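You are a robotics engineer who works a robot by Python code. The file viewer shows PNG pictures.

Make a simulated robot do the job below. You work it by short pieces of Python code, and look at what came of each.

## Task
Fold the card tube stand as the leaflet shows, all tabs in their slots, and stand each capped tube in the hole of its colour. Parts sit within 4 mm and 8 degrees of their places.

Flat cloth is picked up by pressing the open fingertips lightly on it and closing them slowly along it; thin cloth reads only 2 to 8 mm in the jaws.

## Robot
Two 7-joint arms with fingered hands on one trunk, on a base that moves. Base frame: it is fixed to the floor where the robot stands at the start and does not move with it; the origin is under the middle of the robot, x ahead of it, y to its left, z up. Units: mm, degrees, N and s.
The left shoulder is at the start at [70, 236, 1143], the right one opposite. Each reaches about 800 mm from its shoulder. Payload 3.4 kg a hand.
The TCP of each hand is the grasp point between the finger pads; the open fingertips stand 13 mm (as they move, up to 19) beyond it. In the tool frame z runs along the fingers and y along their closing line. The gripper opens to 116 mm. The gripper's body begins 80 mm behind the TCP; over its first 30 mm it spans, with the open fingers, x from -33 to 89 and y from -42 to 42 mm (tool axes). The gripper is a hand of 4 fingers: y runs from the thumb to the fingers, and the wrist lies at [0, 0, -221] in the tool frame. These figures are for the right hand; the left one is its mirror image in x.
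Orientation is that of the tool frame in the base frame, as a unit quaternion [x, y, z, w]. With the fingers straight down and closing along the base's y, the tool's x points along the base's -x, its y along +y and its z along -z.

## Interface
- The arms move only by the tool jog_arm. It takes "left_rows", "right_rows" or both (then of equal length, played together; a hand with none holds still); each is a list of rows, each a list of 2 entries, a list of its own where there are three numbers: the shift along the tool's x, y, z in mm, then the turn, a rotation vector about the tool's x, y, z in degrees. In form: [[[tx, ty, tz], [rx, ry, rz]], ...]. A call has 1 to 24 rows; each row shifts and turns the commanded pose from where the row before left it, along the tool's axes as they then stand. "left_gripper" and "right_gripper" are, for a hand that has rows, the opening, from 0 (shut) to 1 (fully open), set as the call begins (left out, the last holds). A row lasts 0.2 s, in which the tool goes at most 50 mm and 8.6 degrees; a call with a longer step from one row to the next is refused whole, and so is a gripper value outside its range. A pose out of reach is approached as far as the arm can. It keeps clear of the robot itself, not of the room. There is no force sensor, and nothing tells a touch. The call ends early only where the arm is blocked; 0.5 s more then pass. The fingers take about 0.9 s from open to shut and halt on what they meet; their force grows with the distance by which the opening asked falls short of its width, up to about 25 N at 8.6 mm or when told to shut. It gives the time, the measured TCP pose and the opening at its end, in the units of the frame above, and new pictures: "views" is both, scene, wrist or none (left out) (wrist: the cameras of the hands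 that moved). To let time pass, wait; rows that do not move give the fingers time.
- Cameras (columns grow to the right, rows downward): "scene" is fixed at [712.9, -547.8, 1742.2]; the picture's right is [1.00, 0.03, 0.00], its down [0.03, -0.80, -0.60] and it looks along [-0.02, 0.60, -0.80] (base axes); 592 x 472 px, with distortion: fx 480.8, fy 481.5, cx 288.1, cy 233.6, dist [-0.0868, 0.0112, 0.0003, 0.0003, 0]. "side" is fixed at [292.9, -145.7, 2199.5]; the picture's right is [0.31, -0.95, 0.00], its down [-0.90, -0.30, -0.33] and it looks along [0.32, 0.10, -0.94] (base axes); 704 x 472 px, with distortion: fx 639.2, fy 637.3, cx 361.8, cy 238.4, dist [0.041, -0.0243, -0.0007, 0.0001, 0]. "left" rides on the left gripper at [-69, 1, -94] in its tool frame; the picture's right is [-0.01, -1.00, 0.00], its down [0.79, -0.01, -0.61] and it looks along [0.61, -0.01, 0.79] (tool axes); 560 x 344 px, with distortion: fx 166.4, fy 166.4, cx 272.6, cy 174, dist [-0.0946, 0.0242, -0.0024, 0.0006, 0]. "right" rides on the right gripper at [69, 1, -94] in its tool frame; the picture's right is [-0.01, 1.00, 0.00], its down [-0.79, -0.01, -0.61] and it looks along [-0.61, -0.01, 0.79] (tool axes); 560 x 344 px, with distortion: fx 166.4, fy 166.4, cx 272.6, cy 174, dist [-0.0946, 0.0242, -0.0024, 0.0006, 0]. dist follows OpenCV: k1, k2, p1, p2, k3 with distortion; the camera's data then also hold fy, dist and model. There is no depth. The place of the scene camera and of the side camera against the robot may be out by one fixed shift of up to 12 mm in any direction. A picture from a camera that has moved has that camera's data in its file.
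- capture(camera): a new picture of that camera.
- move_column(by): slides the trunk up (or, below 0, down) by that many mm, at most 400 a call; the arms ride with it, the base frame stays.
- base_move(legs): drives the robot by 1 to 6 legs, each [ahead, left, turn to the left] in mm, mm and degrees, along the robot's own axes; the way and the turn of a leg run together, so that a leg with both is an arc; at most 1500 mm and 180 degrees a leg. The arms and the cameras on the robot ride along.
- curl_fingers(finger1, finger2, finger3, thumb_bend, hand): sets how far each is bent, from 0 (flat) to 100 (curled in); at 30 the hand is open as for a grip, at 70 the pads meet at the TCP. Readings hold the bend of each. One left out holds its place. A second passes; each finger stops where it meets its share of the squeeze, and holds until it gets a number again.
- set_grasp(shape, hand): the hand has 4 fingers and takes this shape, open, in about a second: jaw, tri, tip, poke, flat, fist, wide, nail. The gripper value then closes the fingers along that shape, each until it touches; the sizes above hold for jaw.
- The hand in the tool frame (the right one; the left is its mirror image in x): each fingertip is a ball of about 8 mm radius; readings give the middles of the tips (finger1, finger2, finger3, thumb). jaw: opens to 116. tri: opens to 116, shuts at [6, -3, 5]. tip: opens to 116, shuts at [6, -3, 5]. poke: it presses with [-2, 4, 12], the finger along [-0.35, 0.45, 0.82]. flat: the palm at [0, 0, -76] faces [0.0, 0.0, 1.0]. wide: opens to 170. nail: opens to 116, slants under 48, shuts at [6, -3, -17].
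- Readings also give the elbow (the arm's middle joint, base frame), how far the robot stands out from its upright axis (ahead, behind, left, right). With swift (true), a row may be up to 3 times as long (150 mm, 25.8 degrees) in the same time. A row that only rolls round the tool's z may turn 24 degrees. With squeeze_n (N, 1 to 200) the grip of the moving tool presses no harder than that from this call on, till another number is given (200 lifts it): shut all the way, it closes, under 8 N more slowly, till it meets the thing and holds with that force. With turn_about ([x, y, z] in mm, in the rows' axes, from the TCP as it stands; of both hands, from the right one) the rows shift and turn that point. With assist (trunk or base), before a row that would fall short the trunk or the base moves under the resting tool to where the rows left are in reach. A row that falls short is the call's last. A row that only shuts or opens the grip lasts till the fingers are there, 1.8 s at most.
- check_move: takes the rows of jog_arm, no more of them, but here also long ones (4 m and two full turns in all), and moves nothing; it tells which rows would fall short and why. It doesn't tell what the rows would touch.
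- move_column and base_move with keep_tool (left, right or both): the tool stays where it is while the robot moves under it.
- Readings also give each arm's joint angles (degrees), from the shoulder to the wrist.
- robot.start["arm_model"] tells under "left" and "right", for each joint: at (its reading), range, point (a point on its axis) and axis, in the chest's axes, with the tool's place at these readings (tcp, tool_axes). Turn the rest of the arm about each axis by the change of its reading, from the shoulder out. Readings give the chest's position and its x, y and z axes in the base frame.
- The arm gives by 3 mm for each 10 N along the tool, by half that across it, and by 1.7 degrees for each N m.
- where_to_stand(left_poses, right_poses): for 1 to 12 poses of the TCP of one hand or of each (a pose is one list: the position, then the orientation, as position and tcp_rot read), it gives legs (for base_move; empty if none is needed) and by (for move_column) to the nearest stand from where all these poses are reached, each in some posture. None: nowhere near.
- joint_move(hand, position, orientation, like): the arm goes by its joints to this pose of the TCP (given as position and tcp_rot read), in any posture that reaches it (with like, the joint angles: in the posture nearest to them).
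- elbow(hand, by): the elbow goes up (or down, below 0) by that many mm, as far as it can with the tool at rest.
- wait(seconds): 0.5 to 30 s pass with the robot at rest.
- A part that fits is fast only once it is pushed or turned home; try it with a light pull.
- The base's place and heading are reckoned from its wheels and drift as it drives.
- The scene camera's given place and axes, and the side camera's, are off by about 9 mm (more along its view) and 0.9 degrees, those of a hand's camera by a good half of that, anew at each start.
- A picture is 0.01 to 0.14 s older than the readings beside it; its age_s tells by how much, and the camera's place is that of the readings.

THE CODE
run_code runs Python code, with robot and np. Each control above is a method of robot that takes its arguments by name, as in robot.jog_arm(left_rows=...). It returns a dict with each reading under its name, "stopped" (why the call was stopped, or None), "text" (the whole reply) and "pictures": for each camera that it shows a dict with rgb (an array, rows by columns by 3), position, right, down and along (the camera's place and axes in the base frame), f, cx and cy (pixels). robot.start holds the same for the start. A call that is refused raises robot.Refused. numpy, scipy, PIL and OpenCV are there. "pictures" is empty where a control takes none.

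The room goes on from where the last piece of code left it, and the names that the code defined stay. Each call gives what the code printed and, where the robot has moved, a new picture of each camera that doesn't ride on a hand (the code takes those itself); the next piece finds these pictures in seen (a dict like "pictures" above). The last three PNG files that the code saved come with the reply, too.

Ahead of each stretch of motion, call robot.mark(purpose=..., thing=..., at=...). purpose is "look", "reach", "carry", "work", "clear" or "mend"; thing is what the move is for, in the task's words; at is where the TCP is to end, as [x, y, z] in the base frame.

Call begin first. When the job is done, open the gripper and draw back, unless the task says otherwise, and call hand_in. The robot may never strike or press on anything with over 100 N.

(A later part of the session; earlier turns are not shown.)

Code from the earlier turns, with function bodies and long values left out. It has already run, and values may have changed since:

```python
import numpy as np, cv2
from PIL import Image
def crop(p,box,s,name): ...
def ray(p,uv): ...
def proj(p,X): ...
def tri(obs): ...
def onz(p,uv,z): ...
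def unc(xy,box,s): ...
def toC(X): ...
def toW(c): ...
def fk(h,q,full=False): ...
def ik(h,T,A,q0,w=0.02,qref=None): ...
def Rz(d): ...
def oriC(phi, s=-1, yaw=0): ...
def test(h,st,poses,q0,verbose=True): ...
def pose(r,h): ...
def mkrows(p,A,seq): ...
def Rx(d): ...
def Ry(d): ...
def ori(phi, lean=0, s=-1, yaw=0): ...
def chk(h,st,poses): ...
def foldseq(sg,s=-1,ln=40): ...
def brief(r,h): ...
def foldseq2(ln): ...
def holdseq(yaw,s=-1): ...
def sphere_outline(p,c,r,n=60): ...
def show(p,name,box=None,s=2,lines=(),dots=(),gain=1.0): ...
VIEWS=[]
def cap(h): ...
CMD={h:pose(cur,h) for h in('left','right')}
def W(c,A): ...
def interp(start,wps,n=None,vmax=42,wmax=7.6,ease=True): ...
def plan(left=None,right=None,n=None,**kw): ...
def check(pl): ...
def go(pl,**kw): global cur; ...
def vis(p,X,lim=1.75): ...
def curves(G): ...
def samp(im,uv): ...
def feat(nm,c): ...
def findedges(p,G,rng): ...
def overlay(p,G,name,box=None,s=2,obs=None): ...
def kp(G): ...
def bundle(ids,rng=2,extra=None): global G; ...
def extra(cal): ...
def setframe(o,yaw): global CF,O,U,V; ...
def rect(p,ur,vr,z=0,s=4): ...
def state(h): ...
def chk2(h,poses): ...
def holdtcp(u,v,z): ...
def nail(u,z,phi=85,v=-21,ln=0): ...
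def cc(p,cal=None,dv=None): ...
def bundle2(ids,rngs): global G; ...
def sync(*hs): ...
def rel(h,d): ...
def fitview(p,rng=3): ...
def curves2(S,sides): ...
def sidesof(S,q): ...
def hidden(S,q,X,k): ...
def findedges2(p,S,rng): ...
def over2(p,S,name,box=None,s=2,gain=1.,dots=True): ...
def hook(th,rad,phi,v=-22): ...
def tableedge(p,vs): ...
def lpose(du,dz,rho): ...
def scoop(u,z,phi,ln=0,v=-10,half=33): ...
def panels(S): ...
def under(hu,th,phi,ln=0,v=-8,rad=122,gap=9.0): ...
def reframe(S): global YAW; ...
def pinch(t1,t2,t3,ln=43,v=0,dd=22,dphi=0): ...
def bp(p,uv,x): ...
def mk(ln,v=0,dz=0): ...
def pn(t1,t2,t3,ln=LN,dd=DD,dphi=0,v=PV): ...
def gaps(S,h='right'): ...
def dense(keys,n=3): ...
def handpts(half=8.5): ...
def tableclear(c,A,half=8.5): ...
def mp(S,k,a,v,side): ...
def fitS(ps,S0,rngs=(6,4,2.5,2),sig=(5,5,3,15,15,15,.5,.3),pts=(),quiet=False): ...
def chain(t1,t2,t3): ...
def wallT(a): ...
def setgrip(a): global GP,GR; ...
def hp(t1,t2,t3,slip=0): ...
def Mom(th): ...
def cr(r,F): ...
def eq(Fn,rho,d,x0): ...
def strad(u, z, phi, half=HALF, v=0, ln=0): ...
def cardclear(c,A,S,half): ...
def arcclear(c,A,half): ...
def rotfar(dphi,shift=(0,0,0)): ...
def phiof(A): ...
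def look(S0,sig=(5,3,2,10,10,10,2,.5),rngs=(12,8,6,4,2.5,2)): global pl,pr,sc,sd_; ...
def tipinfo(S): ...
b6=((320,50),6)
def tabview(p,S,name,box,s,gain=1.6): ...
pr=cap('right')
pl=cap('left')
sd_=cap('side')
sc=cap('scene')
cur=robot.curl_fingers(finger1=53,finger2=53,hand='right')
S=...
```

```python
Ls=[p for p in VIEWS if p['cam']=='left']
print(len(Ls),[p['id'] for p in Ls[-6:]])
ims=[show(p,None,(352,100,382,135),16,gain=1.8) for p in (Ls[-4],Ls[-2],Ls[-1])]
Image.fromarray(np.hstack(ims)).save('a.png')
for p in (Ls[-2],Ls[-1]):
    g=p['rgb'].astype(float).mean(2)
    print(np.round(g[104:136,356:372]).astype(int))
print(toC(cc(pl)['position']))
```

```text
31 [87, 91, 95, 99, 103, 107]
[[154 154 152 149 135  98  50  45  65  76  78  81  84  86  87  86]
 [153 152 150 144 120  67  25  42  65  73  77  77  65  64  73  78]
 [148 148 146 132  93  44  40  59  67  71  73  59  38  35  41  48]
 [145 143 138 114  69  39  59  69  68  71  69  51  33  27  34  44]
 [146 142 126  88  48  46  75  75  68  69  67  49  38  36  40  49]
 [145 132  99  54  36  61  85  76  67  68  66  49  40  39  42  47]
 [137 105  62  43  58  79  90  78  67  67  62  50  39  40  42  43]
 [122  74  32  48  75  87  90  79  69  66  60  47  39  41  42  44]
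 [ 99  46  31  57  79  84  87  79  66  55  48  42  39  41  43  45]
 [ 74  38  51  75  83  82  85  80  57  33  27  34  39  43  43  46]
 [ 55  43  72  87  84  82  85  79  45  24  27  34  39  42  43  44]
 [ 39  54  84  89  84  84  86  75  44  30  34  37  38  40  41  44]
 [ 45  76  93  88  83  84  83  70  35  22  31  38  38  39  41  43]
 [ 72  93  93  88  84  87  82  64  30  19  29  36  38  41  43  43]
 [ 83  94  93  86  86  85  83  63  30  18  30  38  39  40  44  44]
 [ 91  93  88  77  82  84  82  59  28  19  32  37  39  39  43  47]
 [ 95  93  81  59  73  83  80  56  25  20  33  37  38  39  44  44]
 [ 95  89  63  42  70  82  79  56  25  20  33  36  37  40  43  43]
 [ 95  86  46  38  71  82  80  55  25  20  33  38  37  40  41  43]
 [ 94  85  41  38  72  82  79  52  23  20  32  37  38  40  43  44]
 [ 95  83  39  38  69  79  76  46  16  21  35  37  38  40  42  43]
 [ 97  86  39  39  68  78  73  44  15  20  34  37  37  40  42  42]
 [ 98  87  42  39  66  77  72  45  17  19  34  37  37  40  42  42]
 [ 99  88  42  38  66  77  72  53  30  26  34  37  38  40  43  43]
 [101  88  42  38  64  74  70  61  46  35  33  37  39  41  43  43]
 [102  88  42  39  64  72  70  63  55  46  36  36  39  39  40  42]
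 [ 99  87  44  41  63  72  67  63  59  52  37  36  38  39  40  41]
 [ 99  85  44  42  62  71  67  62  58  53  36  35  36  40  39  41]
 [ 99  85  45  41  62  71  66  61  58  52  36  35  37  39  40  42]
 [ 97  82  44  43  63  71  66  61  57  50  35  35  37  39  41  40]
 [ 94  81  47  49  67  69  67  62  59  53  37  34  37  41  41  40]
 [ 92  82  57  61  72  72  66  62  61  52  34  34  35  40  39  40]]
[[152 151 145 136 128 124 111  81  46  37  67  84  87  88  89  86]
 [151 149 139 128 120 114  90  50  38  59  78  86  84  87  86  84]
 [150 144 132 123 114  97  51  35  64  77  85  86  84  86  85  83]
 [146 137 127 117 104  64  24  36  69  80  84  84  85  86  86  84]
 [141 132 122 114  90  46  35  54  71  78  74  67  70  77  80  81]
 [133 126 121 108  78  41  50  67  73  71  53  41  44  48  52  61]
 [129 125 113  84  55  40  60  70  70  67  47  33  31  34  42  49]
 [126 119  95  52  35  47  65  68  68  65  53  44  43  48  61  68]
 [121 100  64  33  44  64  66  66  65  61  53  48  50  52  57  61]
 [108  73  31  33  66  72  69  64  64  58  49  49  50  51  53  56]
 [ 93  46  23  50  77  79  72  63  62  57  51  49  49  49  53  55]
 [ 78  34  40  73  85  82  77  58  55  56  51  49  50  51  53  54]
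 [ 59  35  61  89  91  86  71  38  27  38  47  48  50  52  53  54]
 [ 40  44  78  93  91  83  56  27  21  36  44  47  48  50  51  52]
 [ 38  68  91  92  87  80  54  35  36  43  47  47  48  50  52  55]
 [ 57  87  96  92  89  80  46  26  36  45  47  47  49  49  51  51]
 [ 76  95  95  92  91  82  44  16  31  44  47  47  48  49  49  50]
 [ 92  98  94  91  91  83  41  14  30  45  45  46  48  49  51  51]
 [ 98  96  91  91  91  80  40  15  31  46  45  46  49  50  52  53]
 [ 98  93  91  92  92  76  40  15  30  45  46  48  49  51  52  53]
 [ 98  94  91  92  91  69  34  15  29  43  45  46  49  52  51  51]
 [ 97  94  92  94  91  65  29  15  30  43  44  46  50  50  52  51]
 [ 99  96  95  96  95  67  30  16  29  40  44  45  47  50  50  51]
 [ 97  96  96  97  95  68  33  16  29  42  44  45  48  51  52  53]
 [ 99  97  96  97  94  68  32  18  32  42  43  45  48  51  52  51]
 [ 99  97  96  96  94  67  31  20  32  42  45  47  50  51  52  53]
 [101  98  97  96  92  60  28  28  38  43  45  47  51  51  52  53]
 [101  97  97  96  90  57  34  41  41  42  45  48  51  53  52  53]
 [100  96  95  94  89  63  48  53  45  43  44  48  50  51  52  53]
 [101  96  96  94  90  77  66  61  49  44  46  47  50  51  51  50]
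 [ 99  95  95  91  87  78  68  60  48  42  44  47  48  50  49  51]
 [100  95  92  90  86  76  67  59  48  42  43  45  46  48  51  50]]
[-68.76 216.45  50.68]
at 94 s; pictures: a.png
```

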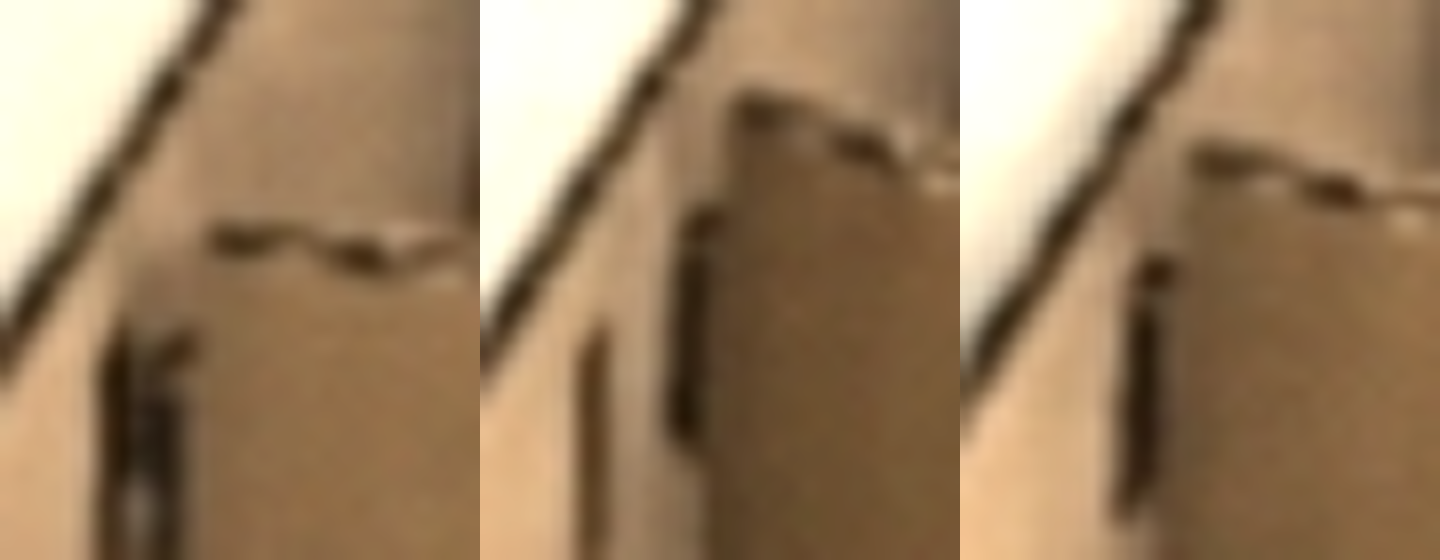

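```python
AP=ori(130,10,-1,-42)
tipL=np.array([-19,8,3.])
cP=np.array([43,74,45.8+8])-AP@tipL
print('tcp',cP)
for f in ([-19,8,3],[19,8,3],[-19,-8,3],[19,-8,3],[19,42,-40],[19,-42,-40],[-69,1,-94],[-89,20,-80],[-89,-20,-80],[33,42,-80],[33,-42,-80],[33,-42,-123],[0,0,-221]):
    print(f,(cP+AP@np.array(f)).round(0))
print(toC(CMD['left'][0]))
print(chk2('left',[((-48,118,70),ori(133,4,-1,-40)),(cP+[0,0,22],AP),(cP+[0,0,5],AP),(cP+[0,0,-8],AP)]))
```

```text
tcp [32.4  59.07 63.73]
[-19, 8, 3] [43. 74. 54.]
[19, 8, 3] [15. 49. 59.]
[-19, -8, 3] [52. 66. 64.]
[19, -8, 3] [24. 41. 69.]
[19, 42, -40] [-20.  90.  69.]
[19, -42, -40] [ 28.  47. 123.]
[-69, 1, -94] [ 50. 157. 125.]
[-89, 20, -80] [ 59. 172.  99.]
[-89, -20, -80] [ 81. 152. 125.]
[33, 42, -80] [-44. 103. 101.]
[33, -42, -80] [  3.  60. 155.]
[33, -42, -123] [-12.  84. 188.]
[0, 0, -221] [-46. 181. 230.]
[-59.38 123.12 -14.69]
ok
at 94 s; pictures: scene, side
```

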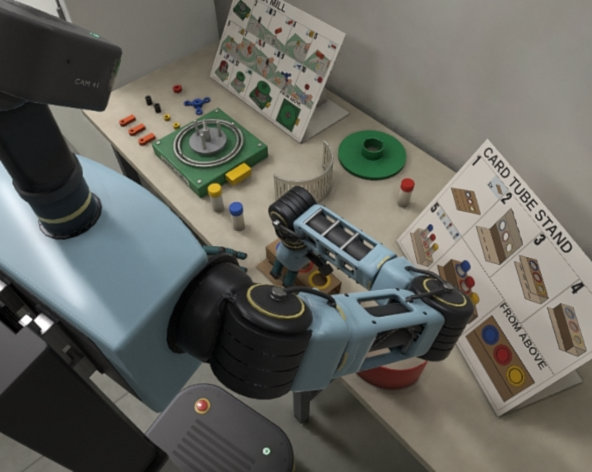

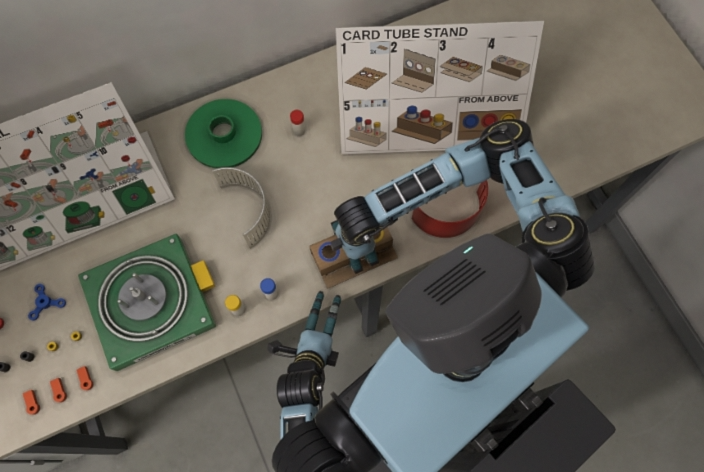

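```python
for AP in (ori(130,16,-1,-36),ori(128,18,-1,-30),ori(125,18,-1,-35)):
    cP=np.array([43,77,45.8+8])-AP@tipL
    print('tcp',cP,chk2('left',[((-48,118,70),ori(133,4,-1,-38)),(cP+[0,0,22],AP),(cP+[0,0,5],AP),(cP+[0,0,-8],AP)]))
    print([(cP+AP@np.array(f)).round(0).astype(int).tolist() for f in ([-19,8,3],[19,8,3],[-19,-8,3],[19,-8,3],[19,42,-40],[-19,42,-40],[19,-42,-40],[-69,1,-94],[-89,20,-80],[-89,-20,-80],[33,-42,-80],[0,0,-221])])
```

```text
tcp [33.49 62.36 65.16] ok
[[43, 77, 54], [16, 51, 62], [53, 70, 64], [26, 44, 72], [-20, 92, 72], [7, 118, 64], [33, 54, 126], [50, 164, 119], [57, 178, 92], [82, 160, 118], [9, 68, 158], [-41, 192, 228]]
tcp [35.24 61.69 65.6 ] ok
[[43, 77, 54], [19, 49, 63], [54, 71, 64], [30, 43, 73], [-20, 87, 74], [5, 114, 65], [38, 54, 126], [46, 165, 119], [50, 179, 92], [78, 163, 116], [15, 66, 159], [-43, 186, 231]]
tcp [34.44 62.07 65.54] ok
[[43, 77, 54], [17, 51, 63], [54, 69, 63], [27, 44, 73], [-18, 92, 77], [9, 117, 68], [39, 52, 126], [56, 162, 121], [61, 177, 94], [88, 158, 117], [18, 65, 160], [-25, 187, 238]]
at 94 s; pictures: scene, side
```

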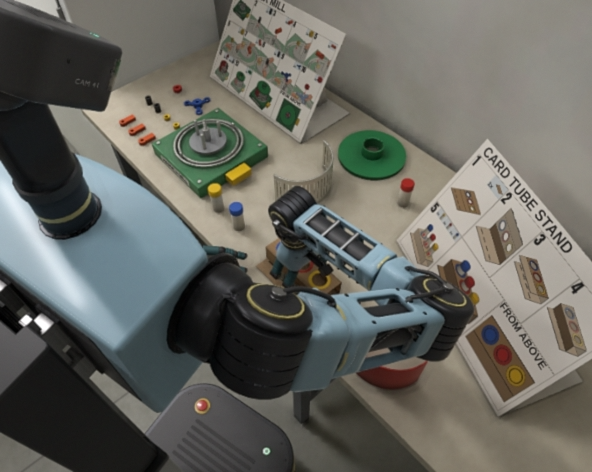

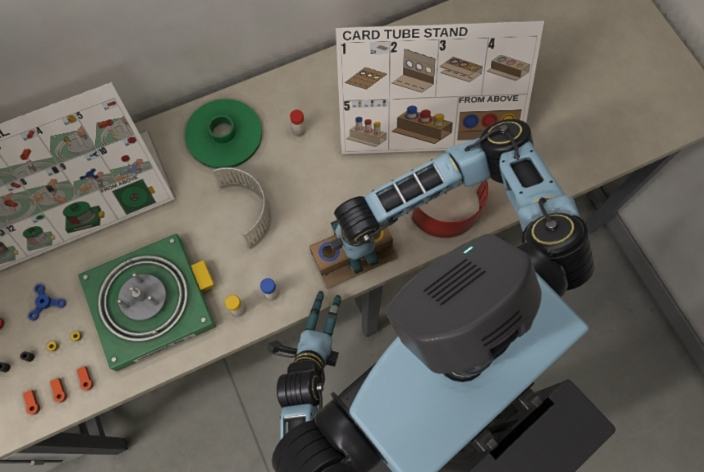

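```python
AP=ori(130,16,-1,-36);cP=np.array([43,77,45.8+8])-AP@tipL
sync('left')
robot.mark(purpose="reach",thing="top of the card tube stand, to press the tabs home",at=list(toW(cP+[0,0,6])))
ok=go(plan(left=[W((-50,116,74),ori(133,6,-1,-37))],vmax=45),left_gripper=0.55)
if ok: go(plan(left=[W(cP+[-14,10,18],AP),W(cP+[0,0,6],AP)],vmax=28),left_gripper=0.0)
state('right')
pr=cap('right');pl=cap('left');sd_=cap('side');sc=cap('scene')
over2(pl,S,'a.png',(130,30,430,280),4,gain=1.3,dots=False)
```

```text
left tcpC [-49.7  116.89  73.31] meas-cmd(C) [ 0.3   0.89 -0.69] rot(tool) [-0.29 -0.02 -0.09] open 69.3 q [ -26.   33.  -22.  141. -146.   62.  -18.]
   tipsC [[-60.0, 147.0, 39.7], [-85.2, 118.8, 42.6], [-35.6, 82.0, 99.7], [-9.7, 110.6, 96.8]] bend [46.0, 46.0, 47.0, 46.0]
left tcpC [32.69 62.37 73.41] meas-cmd(C) [-0.8   0.01  2.25] rot(tool) [-0.44  0.31 -0.13] open 22.3 q [   1.   18.  -32.  121. -139.   76.  -17.]
   tipsC [[33.8, 82.4, 50.7], [8.3, 55.9, 60.9], [33.7, 37.5, 86.9], [59.3, 64.1, 77.2]] bend [60.0, 62.0, 62.0, 63.0]
right tcpC [59.84 -3.69 17.71] meas-cmd(C) [ 0.47 -1.54 -0.85] rot(tool) [0.09 0.08 0.24] open 60.0 q [  56.   35.  -87.  111. -127.   85.   92.]
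   tipsC [[30.9, -22.5, 11.7], [29.9, 15.2, 12.9], [105.5, 16.2, 16.5], [104.9, -19.3, 16.8]] bend [55.0, 55.0, 44.0, 45.0]
at 97 s; pictures: scene, side, a.png
```

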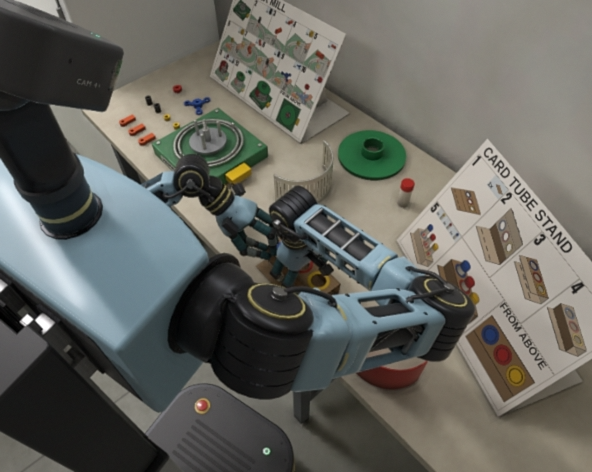

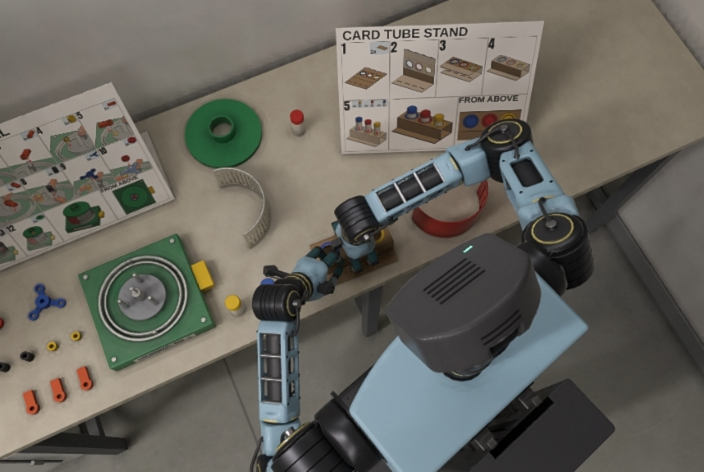

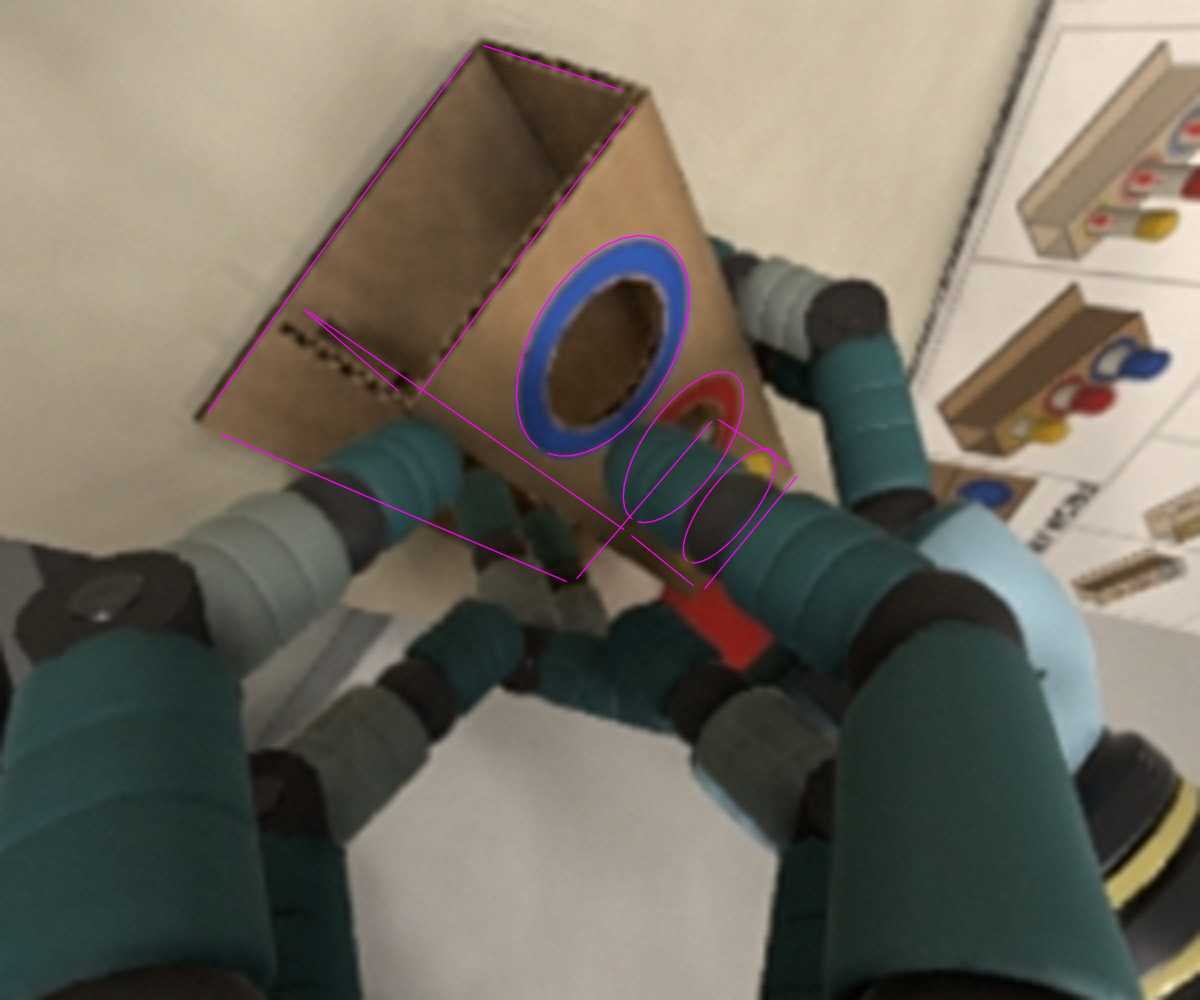

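```python
S=fitS([pr,pl,sd_,sc],[4.8,0.6,-.8,88,92,89,.0,.3],rngs=(8,6,4,2.5,2),sig=(5,3,2,10,10,10,1,.5))
gaps(S);gaps(S,'left');tipinfo(S)
b7=((160,30),7)
over2(pl,S,'a.png',(160,30,320,170),7,gain=1.3,dots=False)
show(pl,'b.png',(175,85,255,150),14,gain=1.6)
show(pr,'c.png',None,2,gain=1.2)
print(toC(cc(pl)['position']))
```

```text
S [ 3.3   1.32 -1.73 87.11 89.93 92.92  0.31  0.83] sd [0.32 0.21 0.1  0.42 0.34 1.97 0.21 0.36] rms 0.57 [140, 96, 40, 68]
   right true-reading (C) [-2.08  0.2  -0.73]
   left true-reading (C) [-0.32  0.6  -0.04]
   hinges/tip (C) [[93.3, -1.4, 0.1], [95.2, -1.5, 42.0], [35.2, 0.4, 44.8], [35.4, 0.3, 4.8]]
['panel3 along 33.0 normal -3.8', 'panel3 along 31.8 normal -6.0', 'panel1 along 17.0 normal -10.9', 'panel1 along 17.3 normal -11.4']
['panel2 along 64.1 normal -5.8', 'panel2 along 89.3 normal -14.8', 'panel2 along 64.6 normal -41.9', 'panel2 along 39.4 normal -33.4']
tab tip on base: u 32.2, above base top 1.3
[ 51.02 160.06 125.74]
at 97 s; pictures: a.png, b.png, c.png
```

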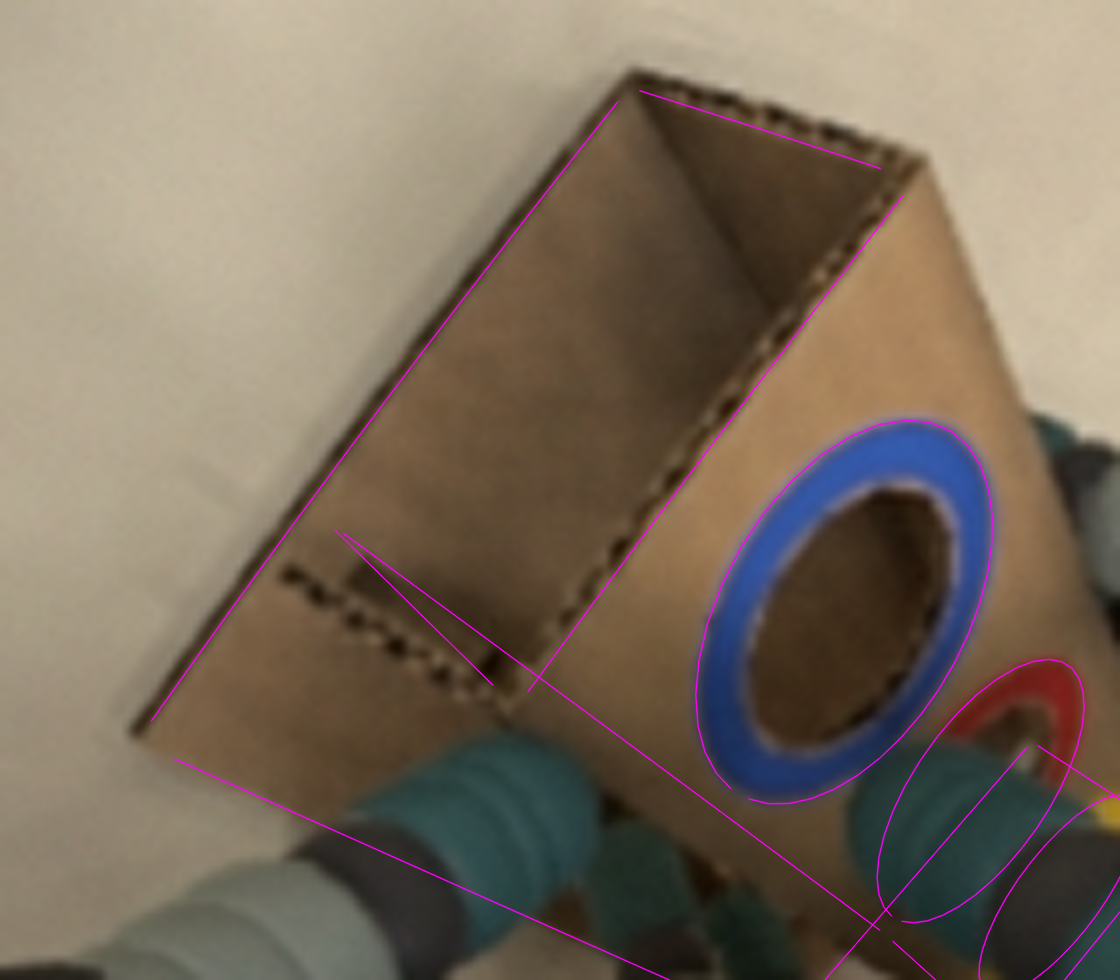

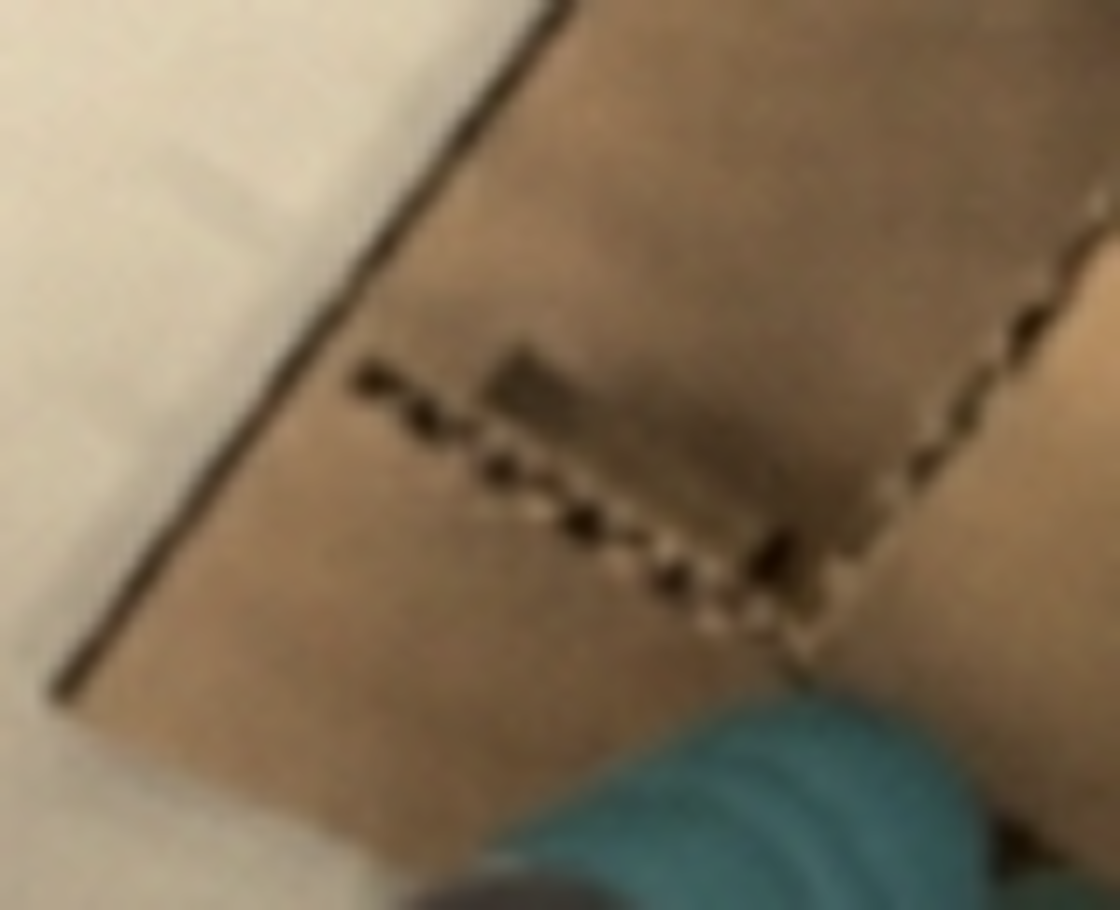

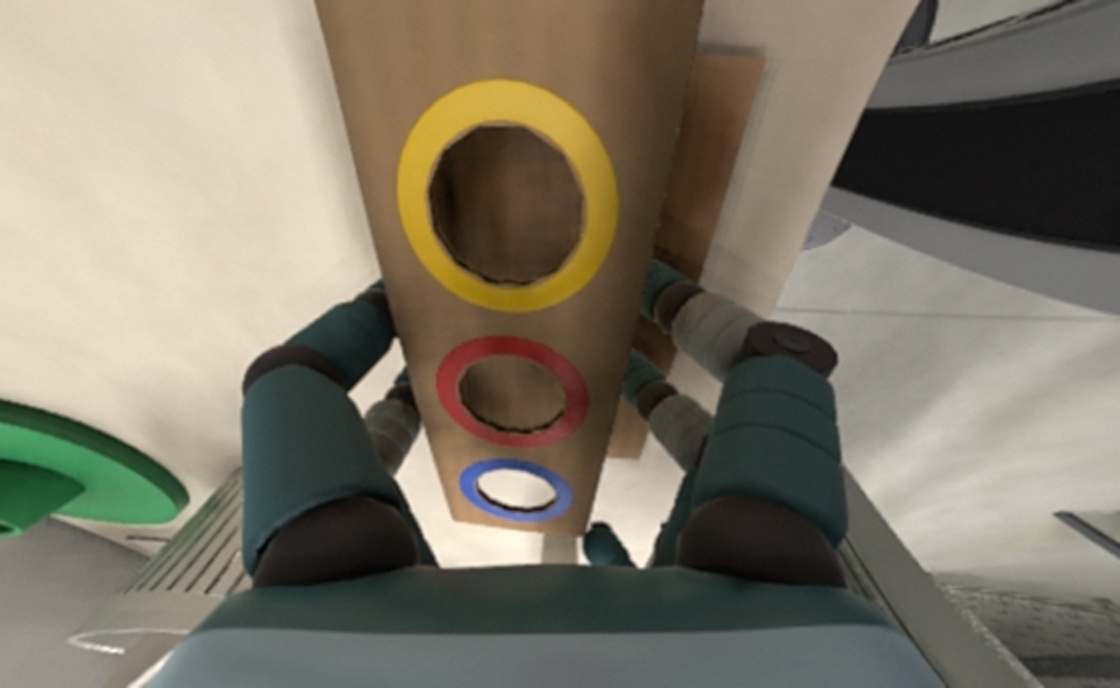

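```python
def balls(p,r=8):
    q=cc(p);L=[]
    for h in('left','right'):
        t,A=pose(cur,h)
        for f in cur[h+'_fingertips']:
            X=t+A@np.array(f);d=X-q['position'];d/=np.linalg.norm(d);a=np.cross(d,[0,0,1.]);a/=np.linalg.norm(a);b=np.cross(d,a)
            L.append(proj(q,[X+r*(a*np.cos(w)+b*np.sin(w)) for w in np.linspace(0,2*np.pi,25)]))
    return L
b14=((175,85),14)
S=fitS([pr,pl,sd_,sc],[3.3,1.3,-1.7,87,91,86,.0,.3],rngs=(4,2.5,2),sig=(5,3,2,10,10,10,1,.5),pts=[(pl,(3,40,85,0),unc((355,368),*b14),.3),(pl,(0,0,85,0),unc((55,700),*b14),.3),(pl,(3,0,85,0),unc((805,635),*b14),.5)])
gaps(S);gaps(S,'left');tipinfo(S)
def over3(p,S,name,box,s,gain=1.3):
    q=cc(p);L=[proj(q,X[vis(q,X)]) for nm,k,X,n,t in curves2(S,sidesof(S,q)) if vis(q,X).sum()>1]
    return show(p,name,box,s,L+balls(p),gain=gain)
over3(pl,S,'a.png',(160,30,340,220),6)
over3(pr,S,'b.png',(200,120,380,290),6)
```

```text
S [ 3.51  1.48 -1.86 87.31 89.91 84.03  0.18  0.99] sd [0.3  0.21 0.1  0.38 0.32 0.38 0.2  0.35] rms 0.60 [141, 104, 43, 67]
   pt err [[0.2, 0.4], [0.1, -0.1], [-0.9, 0.9]]
   right true-reading (C) [-2.02  0.26 -0.77]
   left true-reading (C) [-0.44  0.55 -0.13]
   hinges/tip (C) [[93.5, -1.4, 0.0], [95.3, -1.5, 42.0], [35.4, 0.4, 44.7], [29.4, 0.6, 5.2]]
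['panel3 along 33.1 normal 1.2', 'panel3 along 32.3 normal -1.2', 'panel1 along 17.0 normal -10.7', 'panel1 along 17.3 normal -11.3']
['panel3 along -5.3 normal -5.1', 'panel2 along 89.6 normal -14.9', 'panel3 along -41.3 normal -9.1', 'panel2 along 39.7 normal -33.5']
tab tip on base: u 25.6, above base top 1.6
at 97 s; pictures: a.png, b.png
```

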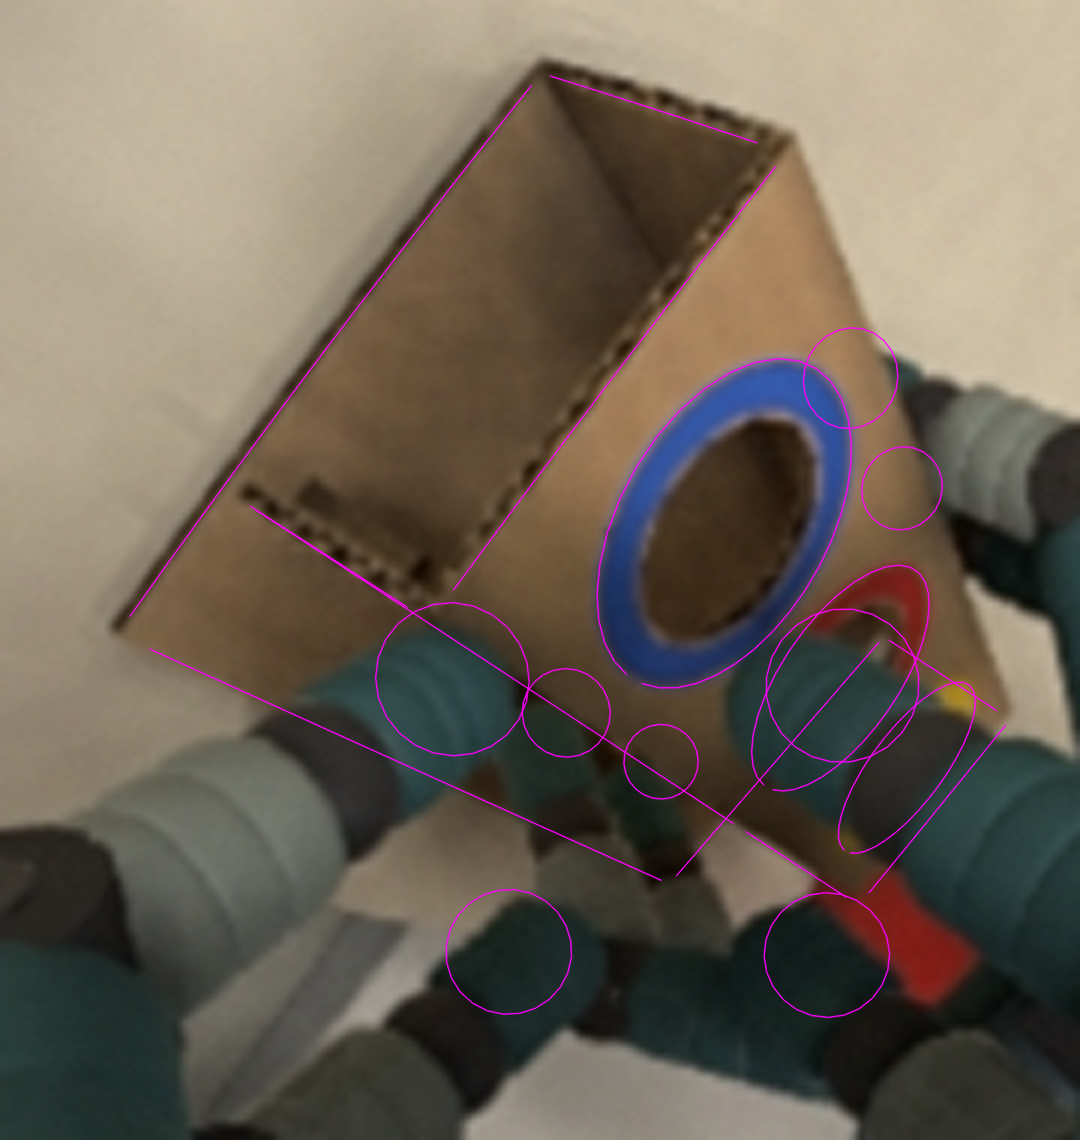

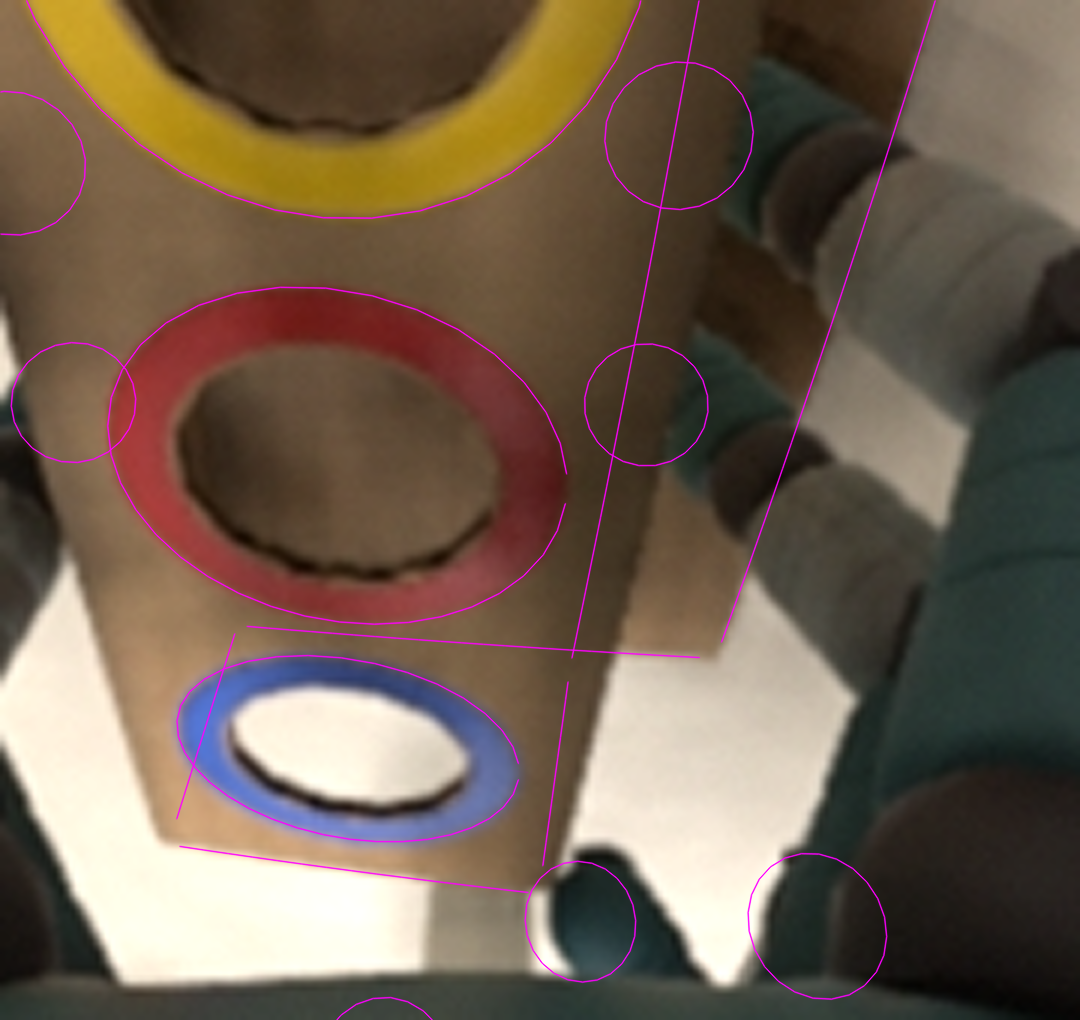

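```python
Sc=[p for p in VIEWS if p['cam']=='scene'];Sd=[p for p in VIEWS if p['cam']=='side'];Rr=[p for p in VIEWS if p['cam']=='right']
bx=(250,230,350,320)
Image.fromarray(np.vstack([np.hstack([show(Sc[-2],None,bx,7,gain=1.8),show(Sc[-1],None,bx,7,gain=1.8)]),np.hstack([show(Sd[-2],None,(300,215,400,295),7,gain=1.6),show(Sd[-1],None,(300,215,400,295),7,gain=1.6)])])).save('a.png')
Image.fromarray(np.hstack([show(Rr[-2],None,(250,0,400,290),4,gain=1.6),show(Rr[-1],None,(250,0,400,290),4,gain=1.6)])).save('b.png')
q=cc(pl)
L=[proj(q,[mp(S,0,a,v0+b,1) for a,b in((27.3,-13),(27.3,13),(32.7,13),(32.7,-13),(27.3,-13))]) for v0 in(63.5,21.5,-21.5)]
show(pl,'c.png',(175,85,295,175),10,L,gain=1.9)
print(cur['right_fingertips'],cur['left_fingertips'])
```

```text
[[18.2, 29.6, 4.0], [-19.5, 29.9, 2.5], [-19.1, -45.8, 4.3], [16.4, -44.6, 4.2]] [[-19.2, 22.8, 5.4], [18.9, 20.2, 5.0], [18.9, -20.5, 5.0], [-19.2, -18.2, 4.9]]
at 97 s; pictures: a.png, b.png, c.png
```

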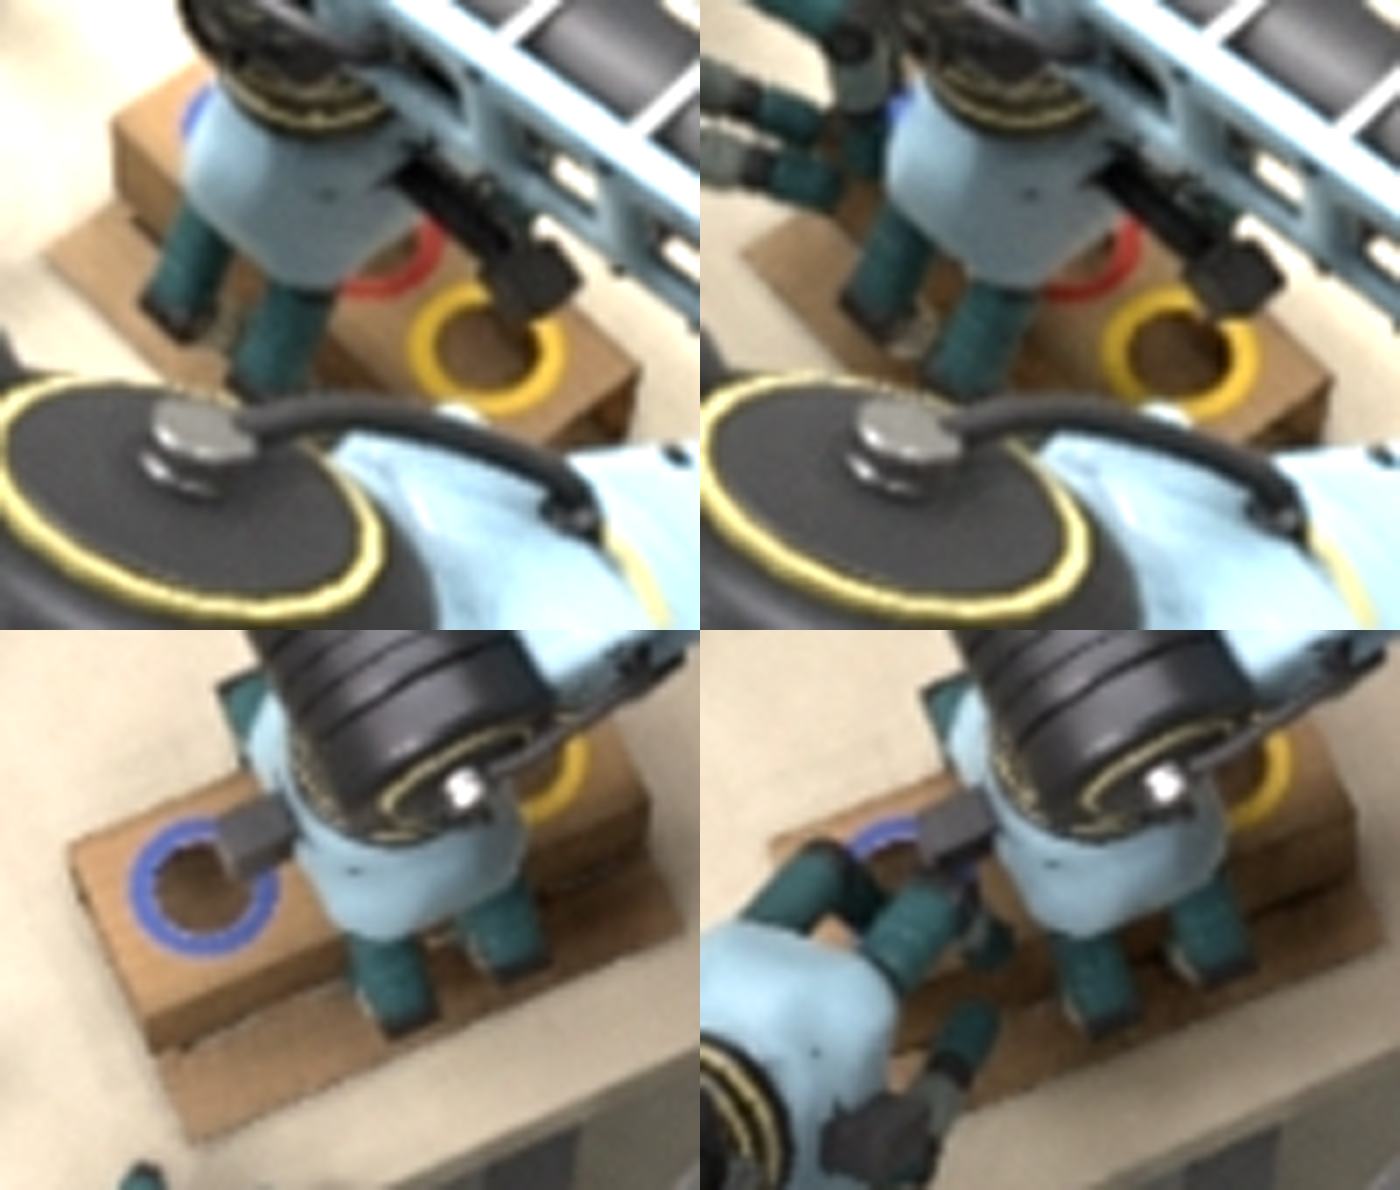

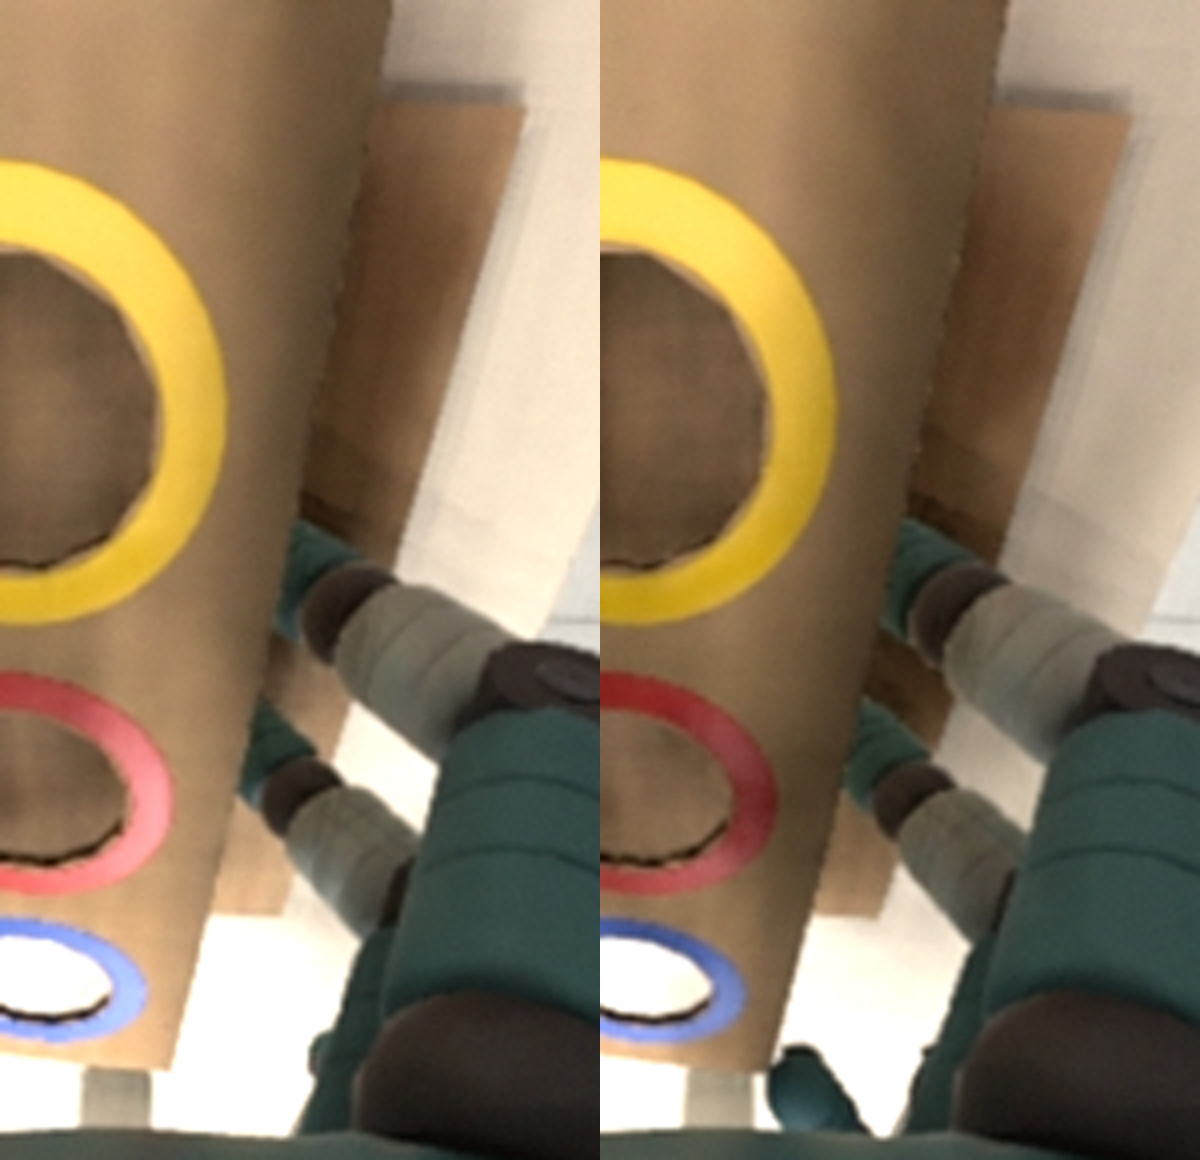

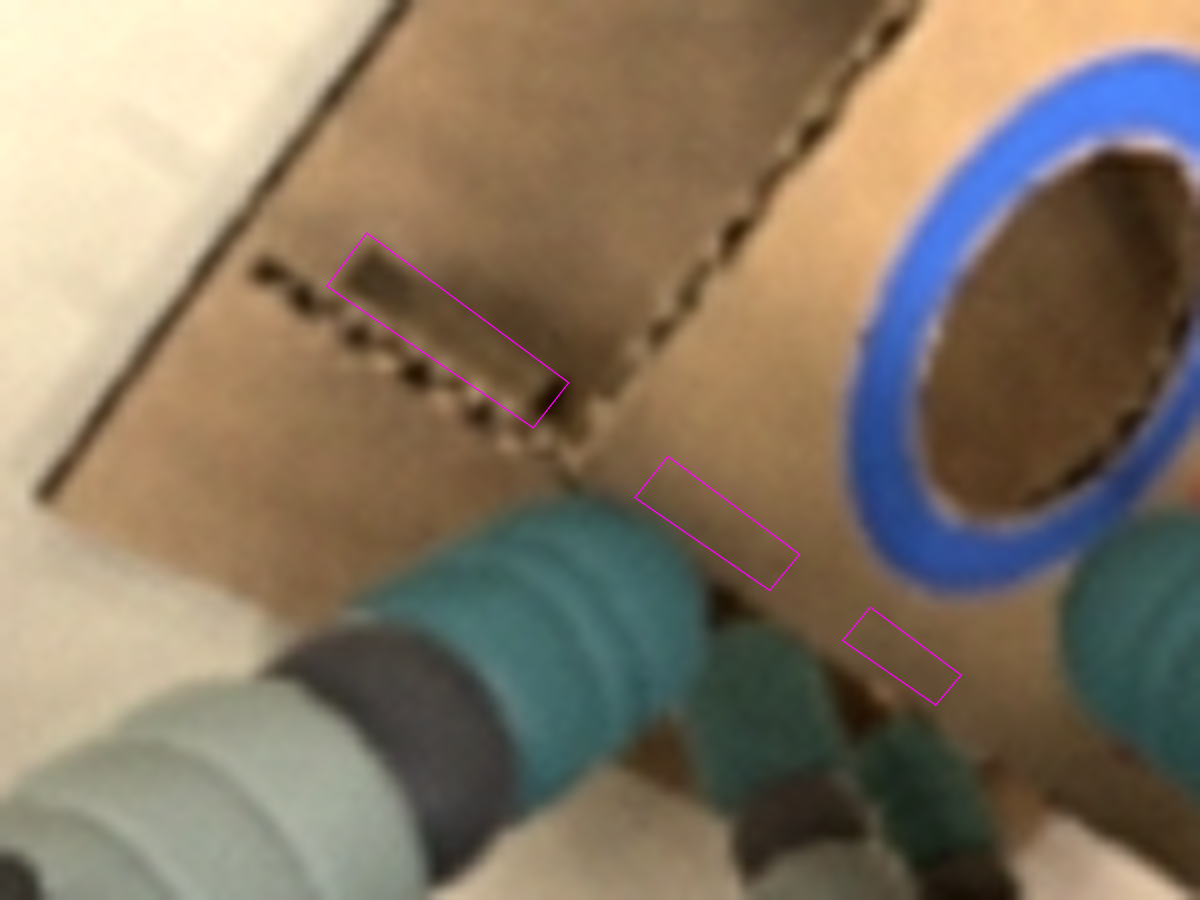

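```python
import cv2
Sprev=np.array([4.85,0.67,-0.84,87.28,90.41,89.5,0.37,1.26])
def rect(p,S,us,vs,z=0.):
    q=cc(p);o,d,n,v,L=panels(S)[0]
    UU,VV=np.meshgrid(us,vs,indexing='ij');X=o+UU.reshape(-1,1)*d+VV.reshape(-1,1)*v+(1.25+z)*n
    uv=proj(q,X).astype(np.float32).reshape(len(us),len(vs),2)
    return cv2.remap(p['rgb'],uv[...,0],uv[...,1],cv2.INTER_CUBIC)
us=np.arange(60,-15,-1/6);vs=np.arange(100,-100,-1/6)
out=[]
for p,s in((Sd[-3],np.array([0.06,0.14,-0.29,81.16,95.56,97.52,0.23,0.6])),(Sd[-2],Sprev),(Sd[-1],S)):
    im=np.clip(rect(p,s,us,vs)*1.9,0,255).astype(np.uint8).copy()
    for u_ in(0,27.4,32.9):
        r=int((60-u_)*6);im[r,::12]=(255,0,255);im[r,1::12]=(255,0,255)
    out.append(im)
Image.fromarray(np.vstack(out)).save('a.png')
print(toC(cc(sd_)['position']),toC(cc(sc)['position']))
```

```text
[-341.02  174.01 1345.96] [-312.45 -400.87  890.47]
at 97 s; pictures: a.png
```

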